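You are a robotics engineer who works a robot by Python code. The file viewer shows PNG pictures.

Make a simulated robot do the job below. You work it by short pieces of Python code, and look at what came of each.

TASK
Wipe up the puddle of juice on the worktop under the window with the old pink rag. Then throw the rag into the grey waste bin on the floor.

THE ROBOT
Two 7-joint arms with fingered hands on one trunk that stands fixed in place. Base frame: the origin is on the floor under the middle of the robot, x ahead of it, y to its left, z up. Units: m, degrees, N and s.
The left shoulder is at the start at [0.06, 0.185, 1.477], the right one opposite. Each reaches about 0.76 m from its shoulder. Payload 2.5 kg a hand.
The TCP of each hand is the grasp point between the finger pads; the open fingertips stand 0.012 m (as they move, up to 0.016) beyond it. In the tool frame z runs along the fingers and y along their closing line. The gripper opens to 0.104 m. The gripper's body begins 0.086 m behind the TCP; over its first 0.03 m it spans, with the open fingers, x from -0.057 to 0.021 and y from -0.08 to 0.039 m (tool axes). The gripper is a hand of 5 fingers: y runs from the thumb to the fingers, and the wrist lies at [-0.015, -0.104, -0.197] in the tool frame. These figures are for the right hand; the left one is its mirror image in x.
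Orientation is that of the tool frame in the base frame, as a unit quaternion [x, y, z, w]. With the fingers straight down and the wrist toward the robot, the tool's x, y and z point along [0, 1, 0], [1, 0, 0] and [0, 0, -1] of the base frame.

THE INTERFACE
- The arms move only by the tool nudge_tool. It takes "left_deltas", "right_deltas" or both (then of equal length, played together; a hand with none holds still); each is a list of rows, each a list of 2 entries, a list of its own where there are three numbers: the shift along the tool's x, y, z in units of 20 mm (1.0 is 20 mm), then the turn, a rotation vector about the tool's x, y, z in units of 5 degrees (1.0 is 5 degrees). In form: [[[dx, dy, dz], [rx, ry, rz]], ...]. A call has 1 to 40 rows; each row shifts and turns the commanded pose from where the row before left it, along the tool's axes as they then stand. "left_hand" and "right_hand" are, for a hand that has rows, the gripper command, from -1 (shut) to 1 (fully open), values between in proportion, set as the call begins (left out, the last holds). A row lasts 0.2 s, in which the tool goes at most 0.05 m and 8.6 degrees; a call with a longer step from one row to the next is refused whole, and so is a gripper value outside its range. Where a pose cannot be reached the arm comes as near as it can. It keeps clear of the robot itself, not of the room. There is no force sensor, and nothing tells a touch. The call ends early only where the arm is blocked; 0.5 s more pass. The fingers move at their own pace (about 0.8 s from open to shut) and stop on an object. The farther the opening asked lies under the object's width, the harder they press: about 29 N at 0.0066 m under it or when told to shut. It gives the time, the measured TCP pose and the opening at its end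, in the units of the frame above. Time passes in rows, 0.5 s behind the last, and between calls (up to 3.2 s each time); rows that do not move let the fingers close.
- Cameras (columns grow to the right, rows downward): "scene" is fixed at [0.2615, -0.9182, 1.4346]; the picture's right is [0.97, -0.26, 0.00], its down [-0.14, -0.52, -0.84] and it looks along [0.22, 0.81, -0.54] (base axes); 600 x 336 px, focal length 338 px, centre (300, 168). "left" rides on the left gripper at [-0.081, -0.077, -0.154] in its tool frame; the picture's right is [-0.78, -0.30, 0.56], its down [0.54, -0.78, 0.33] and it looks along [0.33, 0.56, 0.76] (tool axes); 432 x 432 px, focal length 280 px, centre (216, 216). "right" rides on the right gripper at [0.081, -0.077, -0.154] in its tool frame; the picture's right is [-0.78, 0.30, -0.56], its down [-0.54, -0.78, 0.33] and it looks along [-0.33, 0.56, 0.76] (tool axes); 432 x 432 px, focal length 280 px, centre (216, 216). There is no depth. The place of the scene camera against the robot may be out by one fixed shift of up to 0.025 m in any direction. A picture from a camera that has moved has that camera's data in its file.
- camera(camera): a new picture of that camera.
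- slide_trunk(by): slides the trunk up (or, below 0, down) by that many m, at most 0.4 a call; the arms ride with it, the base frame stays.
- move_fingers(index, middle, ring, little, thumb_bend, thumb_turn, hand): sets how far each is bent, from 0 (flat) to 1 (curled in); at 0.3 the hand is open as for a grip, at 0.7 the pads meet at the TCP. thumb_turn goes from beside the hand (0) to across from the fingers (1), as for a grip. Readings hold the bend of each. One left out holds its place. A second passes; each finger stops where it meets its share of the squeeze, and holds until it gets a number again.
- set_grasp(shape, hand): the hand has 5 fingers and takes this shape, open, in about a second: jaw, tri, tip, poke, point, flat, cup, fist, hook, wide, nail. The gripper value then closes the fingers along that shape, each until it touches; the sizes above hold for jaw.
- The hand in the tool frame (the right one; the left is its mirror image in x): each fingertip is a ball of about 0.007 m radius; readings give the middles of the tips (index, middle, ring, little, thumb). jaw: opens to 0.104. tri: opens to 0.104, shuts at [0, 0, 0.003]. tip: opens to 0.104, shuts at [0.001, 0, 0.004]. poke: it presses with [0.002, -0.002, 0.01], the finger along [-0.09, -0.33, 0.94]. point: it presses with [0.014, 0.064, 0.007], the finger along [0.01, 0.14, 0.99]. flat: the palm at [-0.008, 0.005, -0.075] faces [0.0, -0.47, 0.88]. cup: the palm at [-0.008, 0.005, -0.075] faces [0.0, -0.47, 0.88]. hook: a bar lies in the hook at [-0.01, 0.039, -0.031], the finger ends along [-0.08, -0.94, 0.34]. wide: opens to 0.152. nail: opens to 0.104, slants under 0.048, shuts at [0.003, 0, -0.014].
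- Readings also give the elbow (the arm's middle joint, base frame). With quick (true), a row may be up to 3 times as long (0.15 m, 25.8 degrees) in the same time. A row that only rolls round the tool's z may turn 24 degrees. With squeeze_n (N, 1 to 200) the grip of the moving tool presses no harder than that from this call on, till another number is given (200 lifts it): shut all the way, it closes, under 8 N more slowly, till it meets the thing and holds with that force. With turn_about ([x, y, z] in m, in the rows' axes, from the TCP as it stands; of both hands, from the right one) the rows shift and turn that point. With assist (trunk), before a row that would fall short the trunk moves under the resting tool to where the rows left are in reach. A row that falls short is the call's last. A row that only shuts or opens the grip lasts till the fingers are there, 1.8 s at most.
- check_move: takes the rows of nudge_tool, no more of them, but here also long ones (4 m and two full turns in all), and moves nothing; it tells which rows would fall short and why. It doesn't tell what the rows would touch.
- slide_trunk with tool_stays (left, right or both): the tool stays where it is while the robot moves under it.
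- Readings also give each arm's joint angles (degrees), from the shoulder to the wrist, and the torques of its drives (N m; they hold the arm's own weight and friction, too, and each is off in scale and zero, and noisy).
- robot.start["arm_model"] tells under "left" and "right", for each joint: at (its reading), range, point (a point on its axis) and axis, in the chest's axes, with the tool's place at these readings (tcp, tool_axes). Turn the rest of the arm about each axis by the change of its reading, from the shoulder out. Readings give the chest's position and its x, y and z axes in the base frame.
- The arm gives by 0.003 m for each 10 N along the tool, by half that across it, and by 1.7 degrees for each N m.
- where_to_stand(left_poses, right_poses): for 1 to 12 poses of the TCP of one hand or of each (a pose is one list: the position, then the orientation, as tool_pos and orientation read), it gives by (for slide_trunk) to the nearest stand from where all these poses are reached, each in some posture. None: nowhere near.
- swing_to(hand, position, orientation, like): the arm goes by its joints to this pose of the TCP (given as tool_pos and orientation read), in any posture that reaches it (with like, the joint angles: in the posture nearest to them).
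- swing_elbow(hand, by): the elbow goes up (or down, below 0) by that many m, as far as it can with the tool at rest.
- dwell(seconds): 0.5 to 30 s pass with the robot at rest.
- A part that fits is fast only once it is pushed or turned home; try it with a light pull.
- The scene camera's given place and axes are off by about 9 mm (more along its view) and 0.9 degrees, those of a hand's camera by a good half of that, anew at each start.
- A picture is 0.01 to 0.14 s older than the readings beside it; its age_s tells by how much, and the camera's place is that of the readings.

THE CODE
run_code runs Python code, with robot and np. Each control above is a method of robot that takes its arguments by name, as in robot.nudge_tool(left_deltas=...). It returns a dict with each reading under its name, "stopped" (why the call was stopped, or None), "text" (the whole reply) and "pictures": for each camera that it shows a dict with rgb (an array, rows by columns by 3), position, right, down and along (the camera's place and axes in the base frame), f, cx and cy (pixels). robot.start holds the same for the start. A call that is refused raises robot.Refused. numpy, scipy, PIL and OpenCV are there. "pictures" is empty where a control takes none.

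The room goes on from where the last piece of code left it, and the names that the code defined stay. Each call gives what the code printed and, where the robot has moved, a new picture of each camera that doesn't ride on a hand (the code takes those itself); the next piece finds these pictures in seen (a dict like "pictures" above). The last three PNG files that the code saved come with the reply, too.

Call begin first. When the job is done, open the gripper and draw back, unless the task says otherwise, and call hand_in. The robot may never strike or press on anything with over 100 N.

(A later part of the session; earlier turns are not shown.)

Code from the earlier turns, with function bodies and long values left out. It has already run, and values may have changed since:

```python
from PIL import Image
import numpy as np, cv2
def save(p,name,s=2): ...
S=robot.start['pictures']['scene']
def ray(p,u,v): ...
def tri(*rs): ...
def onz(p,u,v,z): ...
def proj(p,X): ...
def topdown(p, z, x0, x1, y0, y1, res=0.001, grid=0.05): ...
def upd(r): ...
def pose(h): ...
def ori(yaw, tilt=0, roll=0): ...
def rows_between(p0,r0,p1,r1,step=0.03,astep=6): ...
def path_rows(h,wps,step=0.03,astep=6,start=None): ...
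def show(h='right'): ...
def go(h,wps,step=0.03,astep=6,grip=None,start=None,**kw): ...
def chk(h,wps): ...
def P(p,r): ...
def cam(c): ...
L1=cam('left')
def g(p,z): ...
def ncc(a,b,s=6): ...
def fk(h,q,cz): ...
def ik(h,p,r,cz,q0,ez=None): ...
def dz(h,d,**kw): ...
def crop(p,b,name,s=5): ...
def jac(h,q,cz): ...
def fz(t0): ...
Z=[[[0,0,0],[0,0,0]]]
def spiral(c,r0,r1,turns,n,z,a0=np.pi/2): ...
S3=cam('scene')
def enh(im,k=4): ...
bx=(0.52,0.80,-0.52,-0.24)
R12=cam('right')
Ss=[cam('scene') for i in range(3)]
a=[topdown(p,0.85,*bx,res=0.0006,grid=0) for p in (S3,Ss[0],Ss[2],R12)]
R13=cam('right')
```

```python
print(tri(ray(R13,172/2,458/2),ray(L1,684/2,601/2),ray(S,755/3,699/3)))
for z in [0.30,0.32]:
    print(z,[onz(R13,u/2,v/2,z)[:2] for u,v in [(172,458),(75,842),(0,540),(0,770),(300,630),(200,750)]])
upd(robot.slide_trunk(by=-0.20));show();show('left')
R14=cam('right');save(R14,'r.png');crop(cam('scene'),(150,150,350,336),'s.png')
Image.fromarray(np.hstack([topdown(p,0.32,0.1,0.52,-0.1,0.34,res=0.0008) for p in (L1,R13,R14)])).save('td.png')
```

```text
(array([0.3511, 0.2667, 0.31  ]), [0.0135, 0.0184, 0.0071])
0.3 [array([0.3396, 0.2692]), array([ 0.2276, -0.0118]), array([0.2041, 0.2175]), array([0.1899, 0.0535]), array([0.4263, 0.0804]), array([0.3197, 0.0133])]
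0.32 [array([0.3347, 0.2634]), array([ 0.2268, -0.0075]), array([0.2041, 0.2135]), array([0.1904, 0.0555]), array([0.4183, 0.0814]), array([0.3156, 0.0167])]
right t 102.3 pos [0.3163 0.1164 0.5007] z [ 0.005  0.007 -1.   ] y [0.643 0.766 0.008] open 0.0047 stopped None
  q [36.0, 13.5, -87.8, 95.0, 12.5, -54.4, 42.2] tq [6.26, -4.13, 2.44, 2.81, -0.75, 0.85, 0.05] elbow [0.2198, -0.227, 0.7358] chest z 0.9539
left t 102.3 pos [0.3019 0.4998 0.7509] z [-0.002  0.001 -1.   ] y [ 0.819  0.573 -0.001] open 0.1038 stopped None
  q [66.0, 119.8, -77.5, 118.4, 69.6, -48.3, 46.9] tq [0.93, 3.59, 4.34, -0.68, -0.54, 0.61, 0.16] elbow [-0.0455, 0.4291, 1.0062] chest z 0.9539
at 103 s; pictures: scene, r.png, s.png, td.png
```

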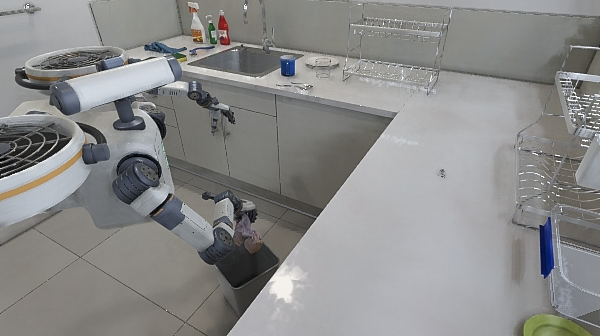

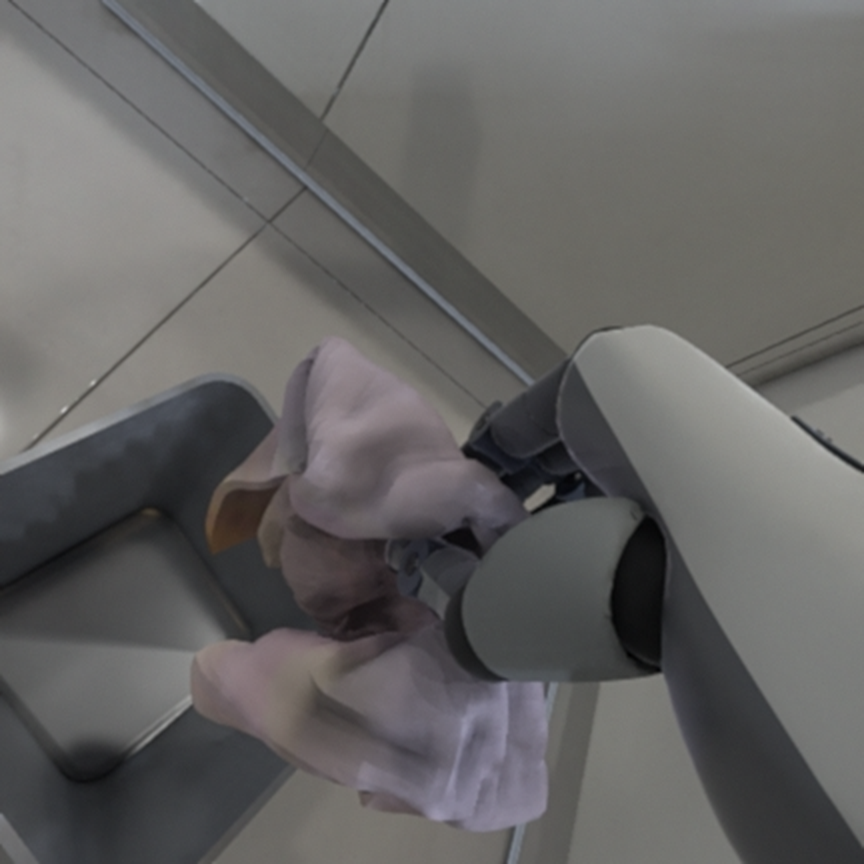

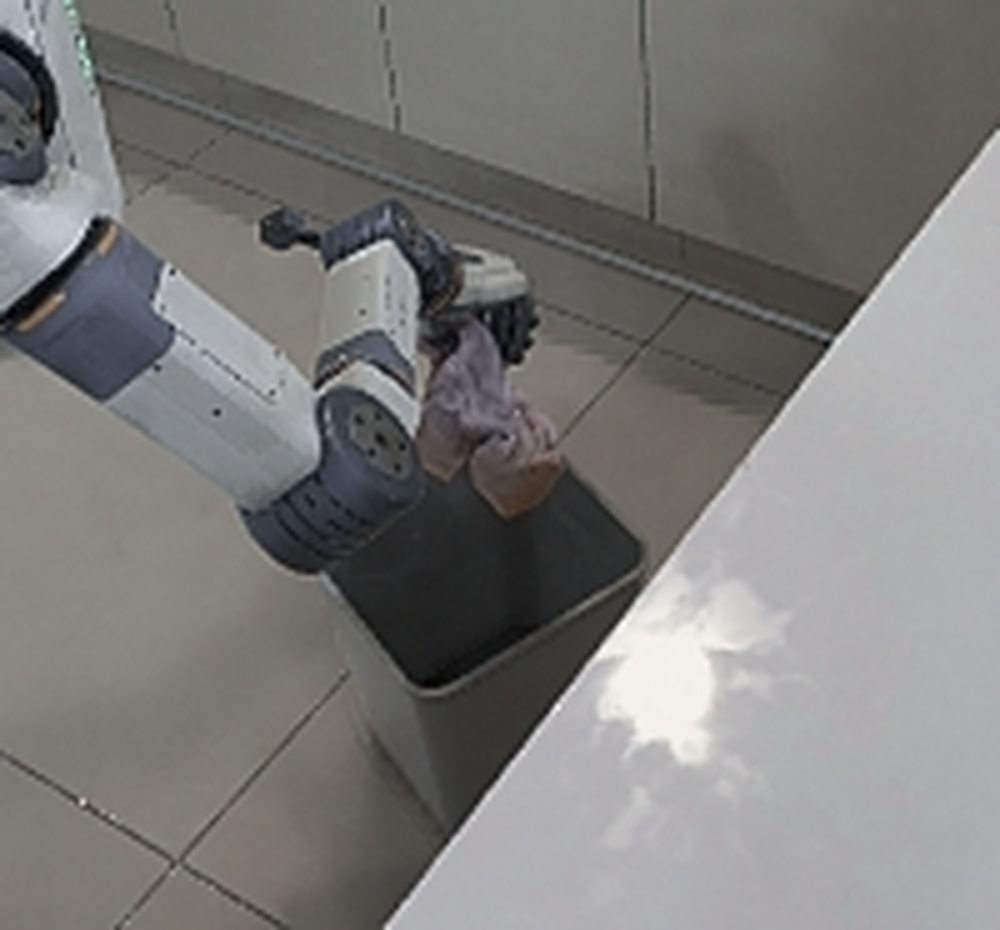

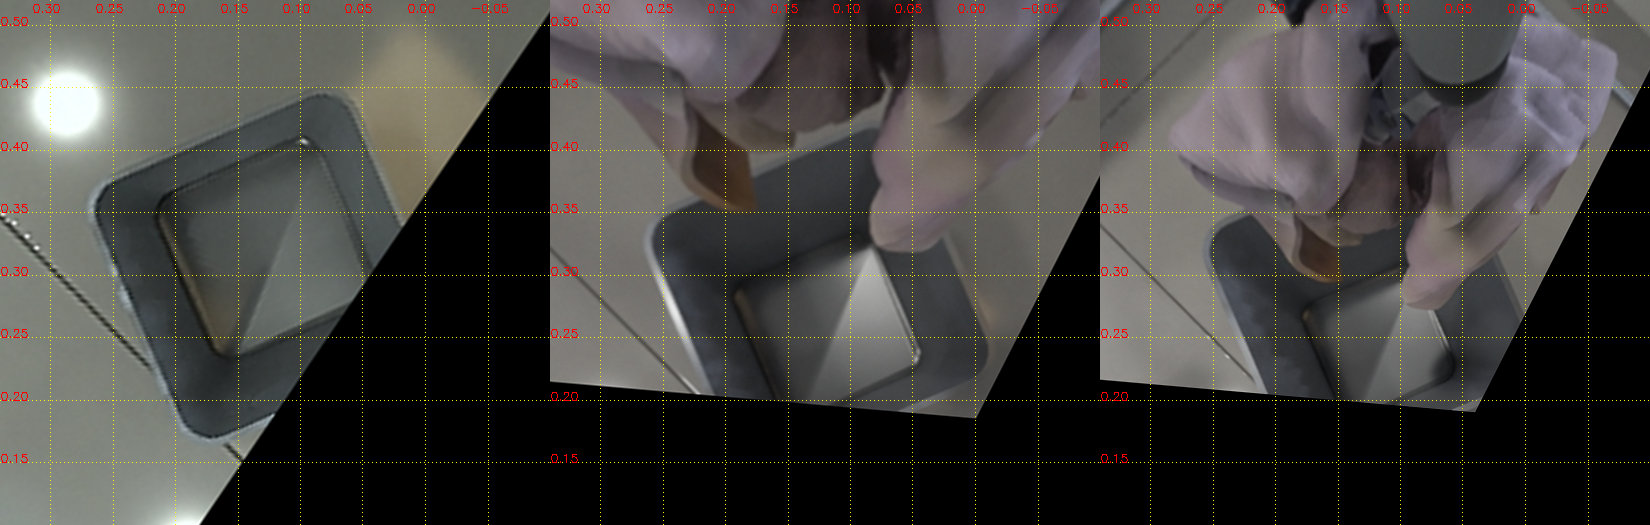

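```python
BR=ori(50,0)
chk('right',[([0.28,0.133,0.48],BR),([0.28,0.133,0.37],BR)])
go('right',[([0.28,0.133,0.48],BR),([0.28,0.133,0.37],BR)],step=0.012)
R15=cam('right');save(R15,'r.png');crop(cam('scene'),(150,150,350,336),'s.png')
```

```text
every row is in reach
right fingertips at the last pose, as now bent (base frame): [[0.288, 0.144, 0.365], [0.292, 0.13, 0.367], [0.304, 0.119, 0.369], [0.316, 0.11, 0.381], [0.276, 0.135, 0.369]]
right t 106.4 pos [0.2796 0.1337 0.3701] z [ 0.002 -0.005 -1.   ] y [ 0.643  0.766 -0.002] open 0.0047 stopped None
  q [23.7, 1.3, -91.0, 61.2, -4.5, -32.6, 50.0] tq [4.82, -5.35, 1.7, 3.13, -0.61, 0.52, 0.08] elbow [0.1661, -0.1696, 0.7058] chest z 0.9509
at 107 s; pictures: scene, r.png, s.png
```

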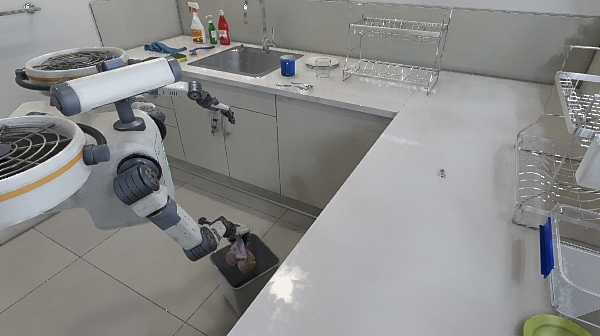

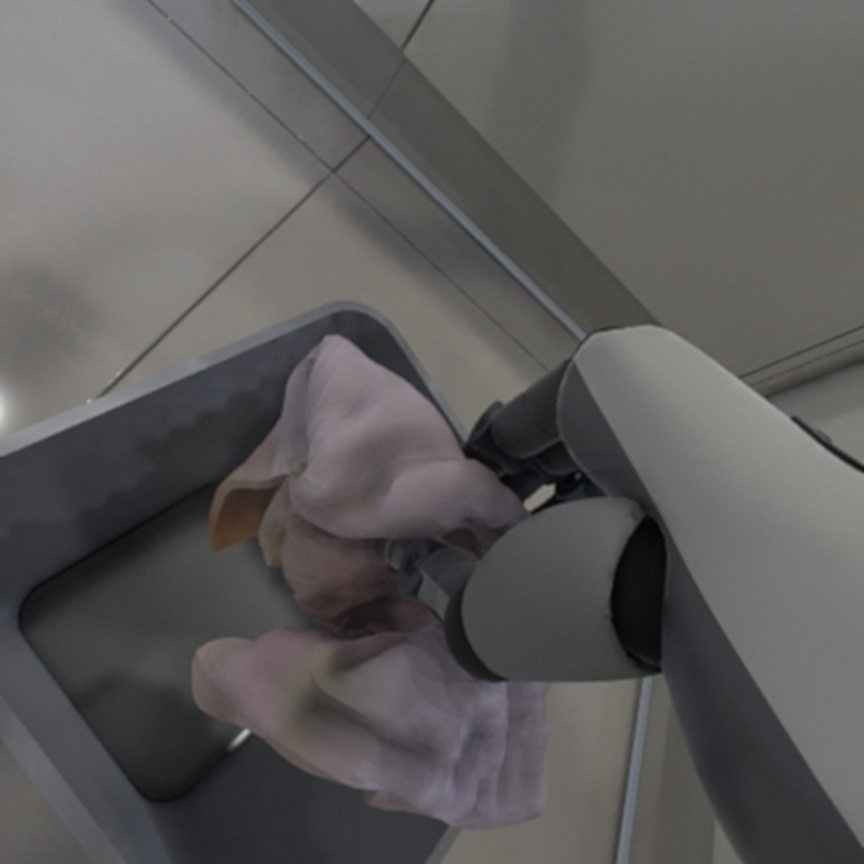

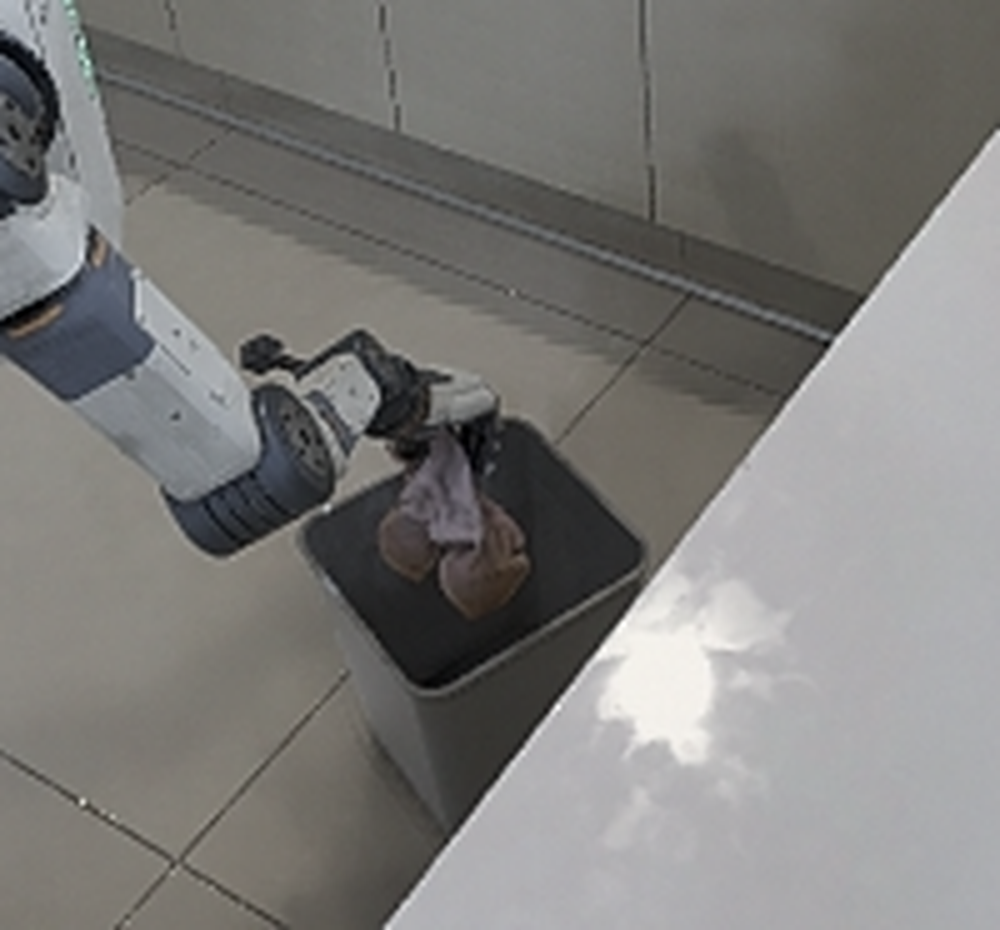

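```python
go('right',[([0.28,0.133,0.34],BR)],step=0.01)
upd(robot.nudge_tool(right_deltas=Z*6,right_hand=1));upd(robot.dwell(seconds=1));show()
R16=cam('right');save(R16,'r.png');crop(cam('scene'),(150,150,350,336),'s.png')
```

```text
right t 108.2 pos [0.2807 0.1322 0.3386] z [-0.009 -0.001 -1.   ] y [ 0.64   0.769 -0.006] open 0.0047 stopped None
  q [21.6, -3.5, -89.6, 47.6, -8.0, -23.8, 51.5] tq [4.81, -6.23, 1.26, 2.85, -0.49, 0.62, 0.07] elbow [0.1605, -0.1472, 0.7019] chest z 0.9509
right t 111.5 pos [0.2808 0.1324 0.339 ] z [-0.009 -0.001 -1.   ] y [ 0.64   0.769 -0.006] open 0.1029 stopped None
  q [21.6, -3.4, -89.6, 47.8, -8.0, -23.9, 51.6] tq [5.07, -5.97, 1.15, 2.69, -0.38, 0.61, 0.05] elbow [0.1605, -0.1472, 0.7019] chest z 0.9509
at 112 s; pictures: scene, r.png, s.png
```

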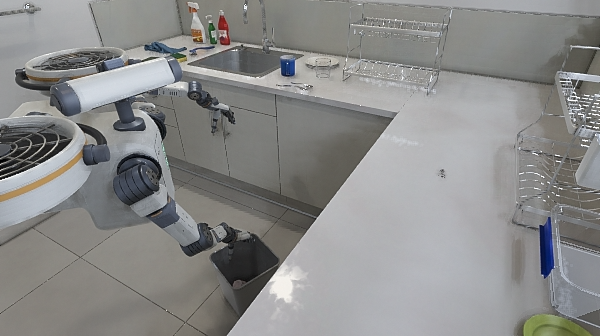

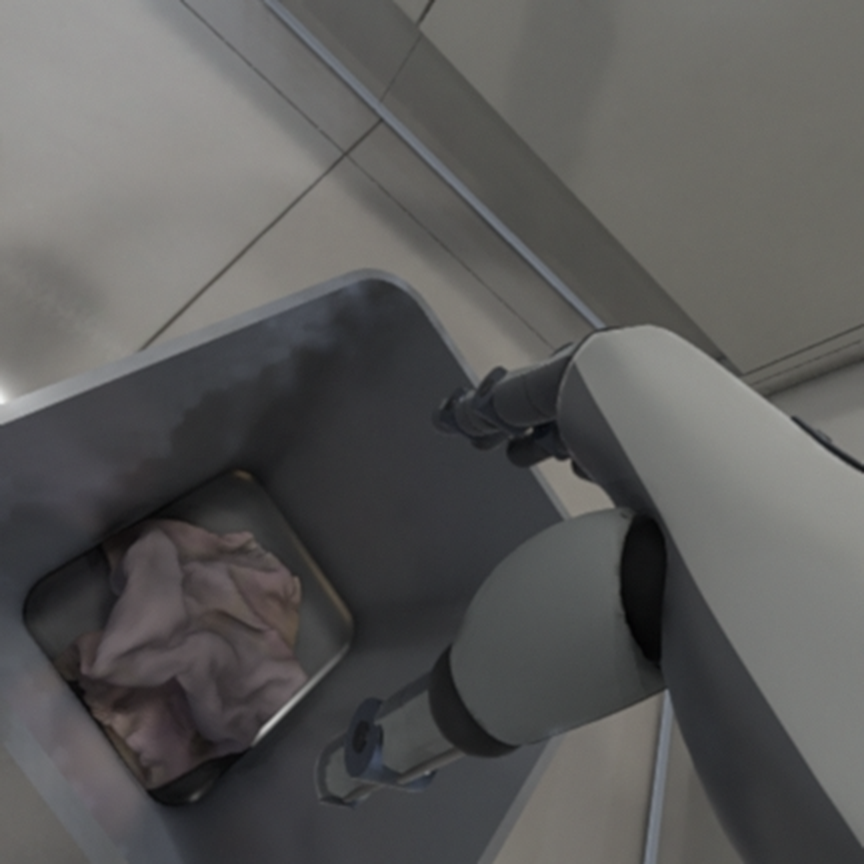

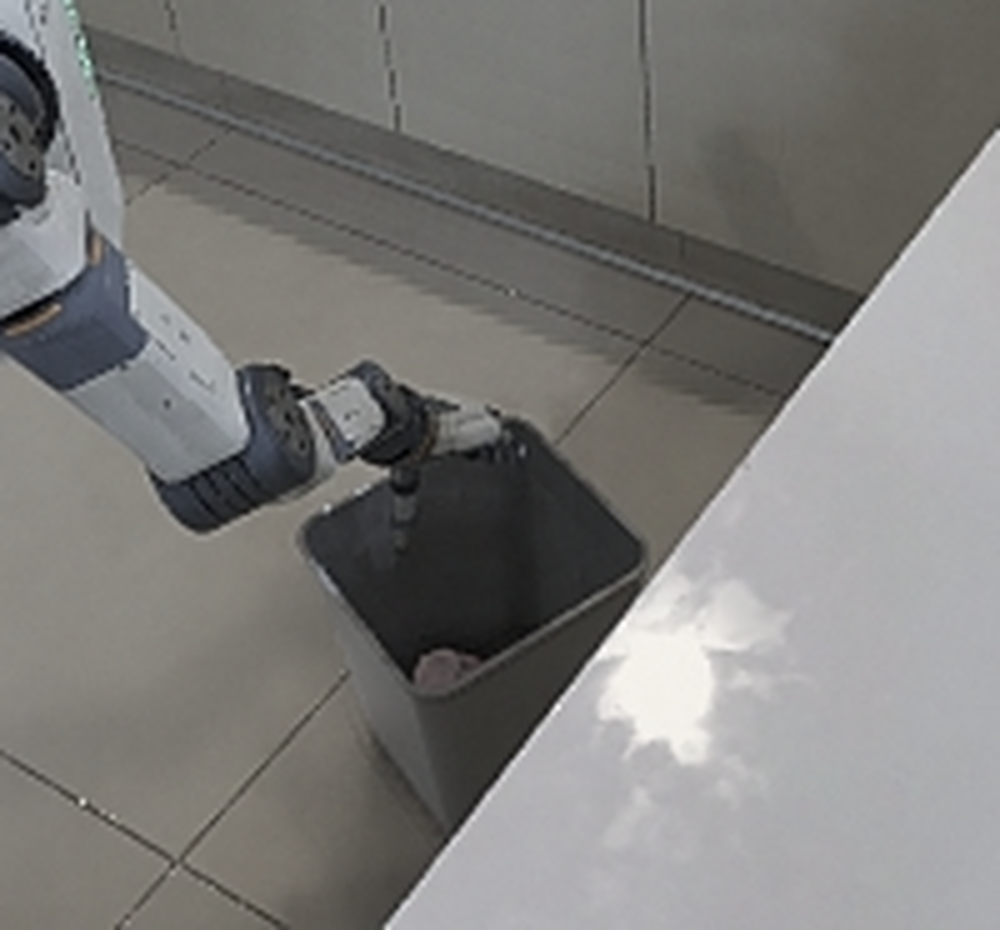

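```python
go('right',[([0.30,0.12,0.52],BR)],step=0.03)
upd(robot.slide_trunk(by=0.35));show()
go('right',[([0.40,-0.05,1.05],ori(25,0)),([0.45,-0.30,1.08],ori(-10,0))],step=0.035)
R17=cam('right');save(R17,'r.png');S5=cam('scene');save(S5,'s.png',2.5)
a=[topdown(p,0.85,*bx,res=0.0006,grid=0) for p in (S,S5,R17)]
Image.fromarray(np.vstack([np.hstack(a),np.hstack([enh(x) for x in a])])).save('td.png')
```

```text
right t 113.7 pos [0.2964 0.1189 0.5207] z [ 0.004  0.001 -1.   ] y [0.643 0.766 0.003] open 0.1029 stopped None
  q [35.6, 13.9, -87.8, 102.0, 11.3, -61.0, 43.6] tq [6.58, -3.63, 2.63, 2.87, -0.55, 0.82, 0.01] elbow [0.2154, -0.2316, 0.7345] chest z 0.9509
right t 118.6 pos [0.2974 0.1179 0.8702] z [ 0.003  0.001 -1.   ] y [0.643 0.766 0.003] open 0.1029 stopped None
  q [36.4, 14.0, -88.4, 102.2, 11.8, -61.1, 44.3] tq [6.57, -3.02, 2.57, 3.2, -0.78, 0.59, 0.07] elbow [0.2153, -0.2318, 1.0861] chest z 1.2994
right t 122.2 pos [ 0.4483 -0.3006  1.0823] z [ 0.     0.003 -1.   ] y [ 0.984 -0.176 -0.   ] open 0.1029 stopped None
  q [47.1, 75.6, -46.6, 118.7, 53.6, -71.7, 52.1] tq [6.35, 5.99, 3.71, 0.81, -0.99, 0.65, 0.02] elbow [0.1259, -0.4427, 1.2547] chest z 1.2997
at 122 s; pictures: scene, r.png, s.png, td.png
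```

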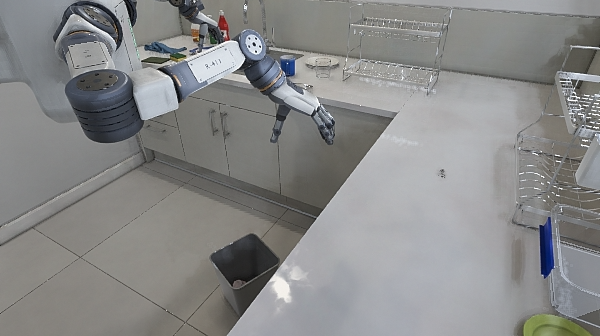

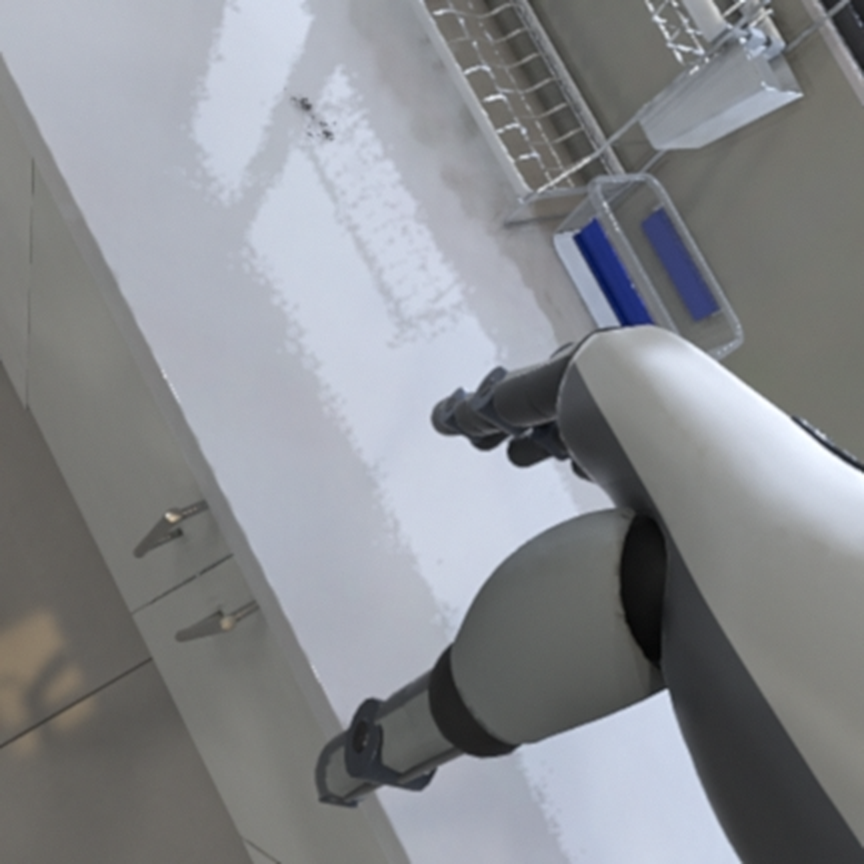

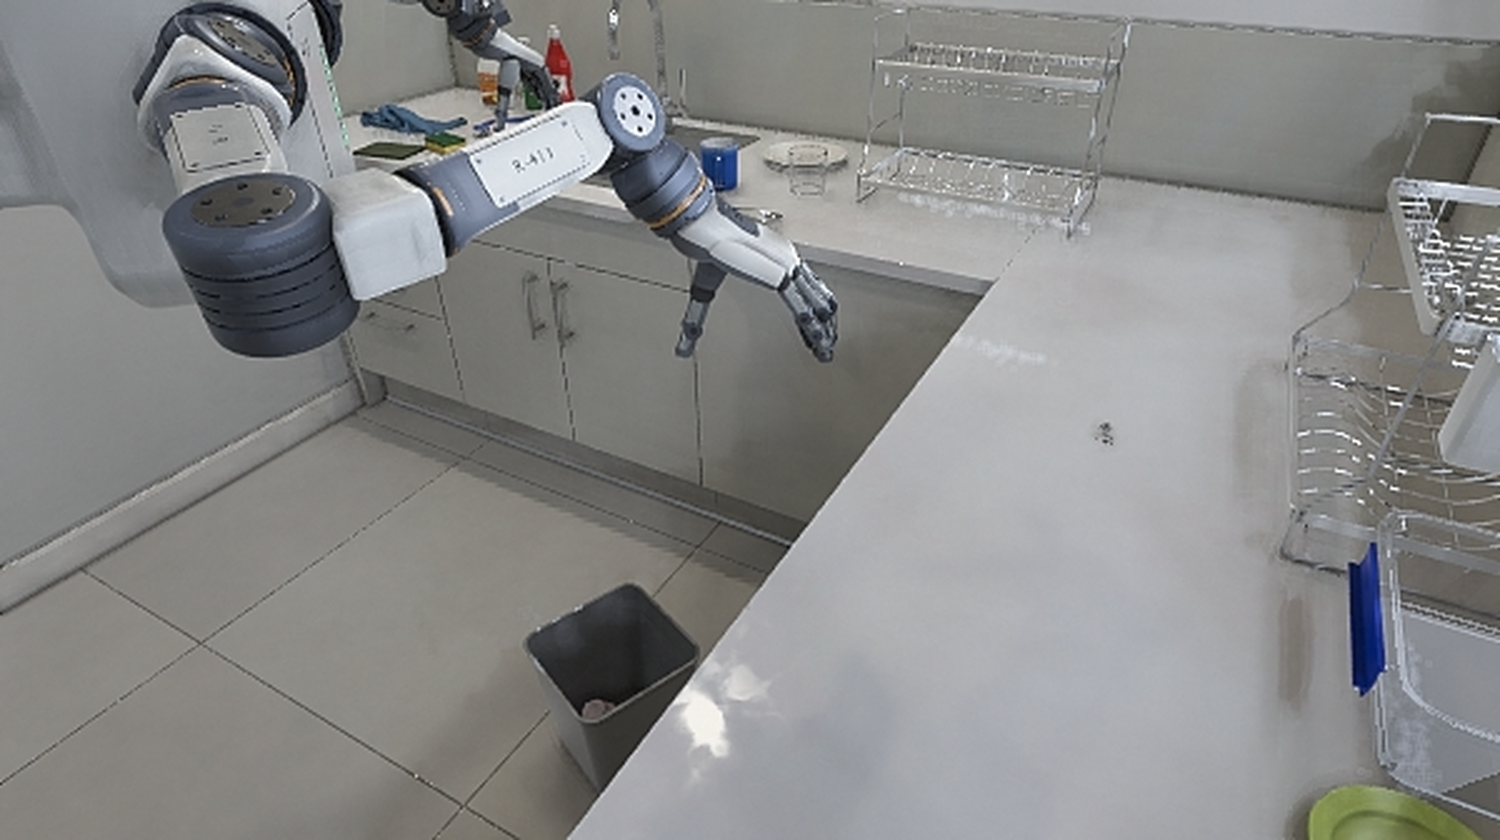

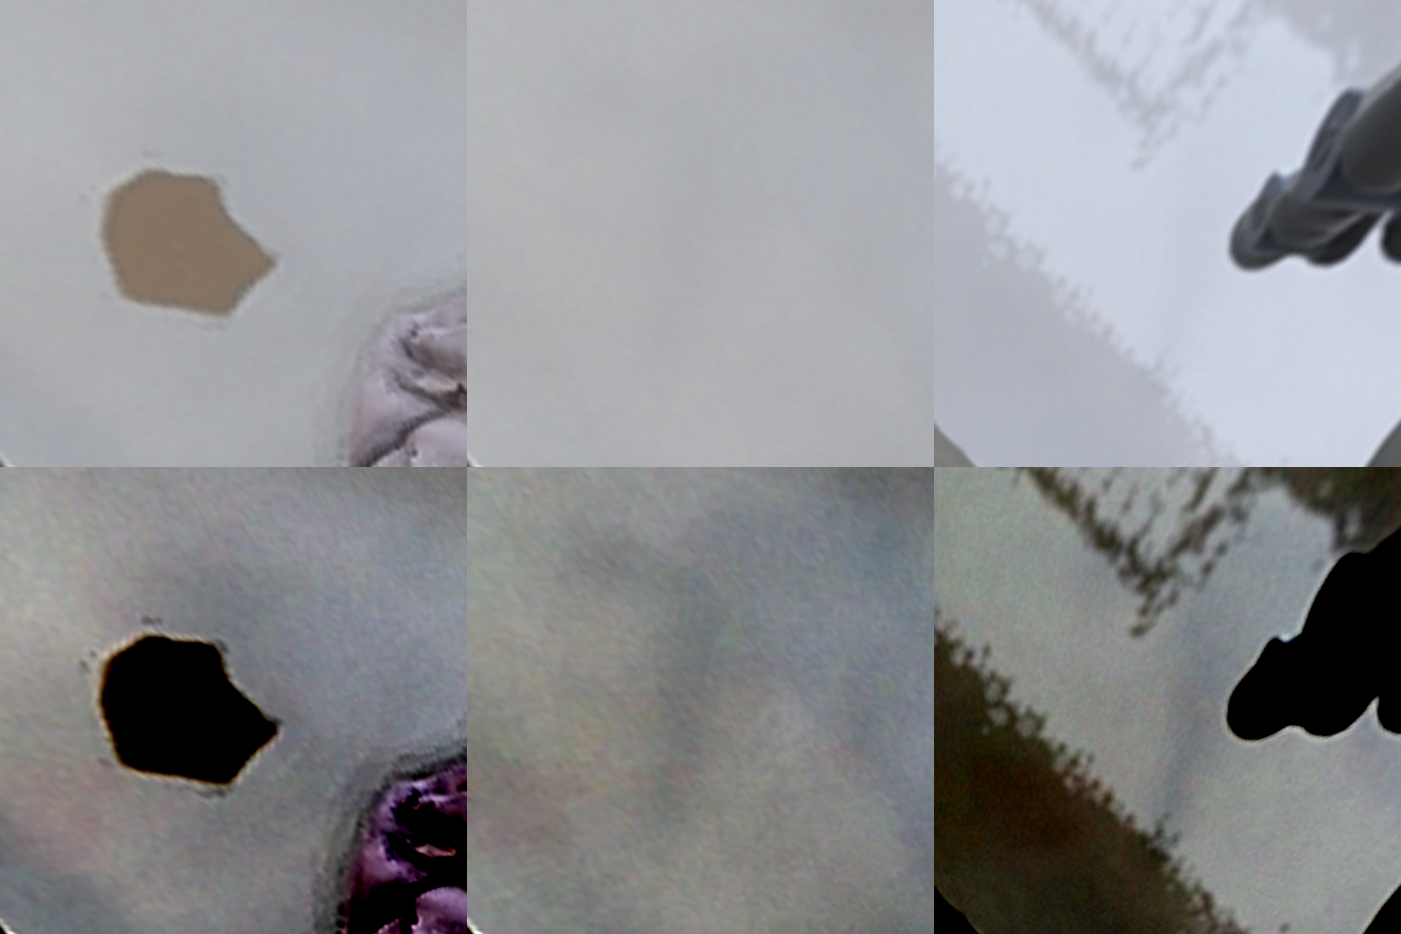

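Request:
hand_in()

```text
Handed in.
```

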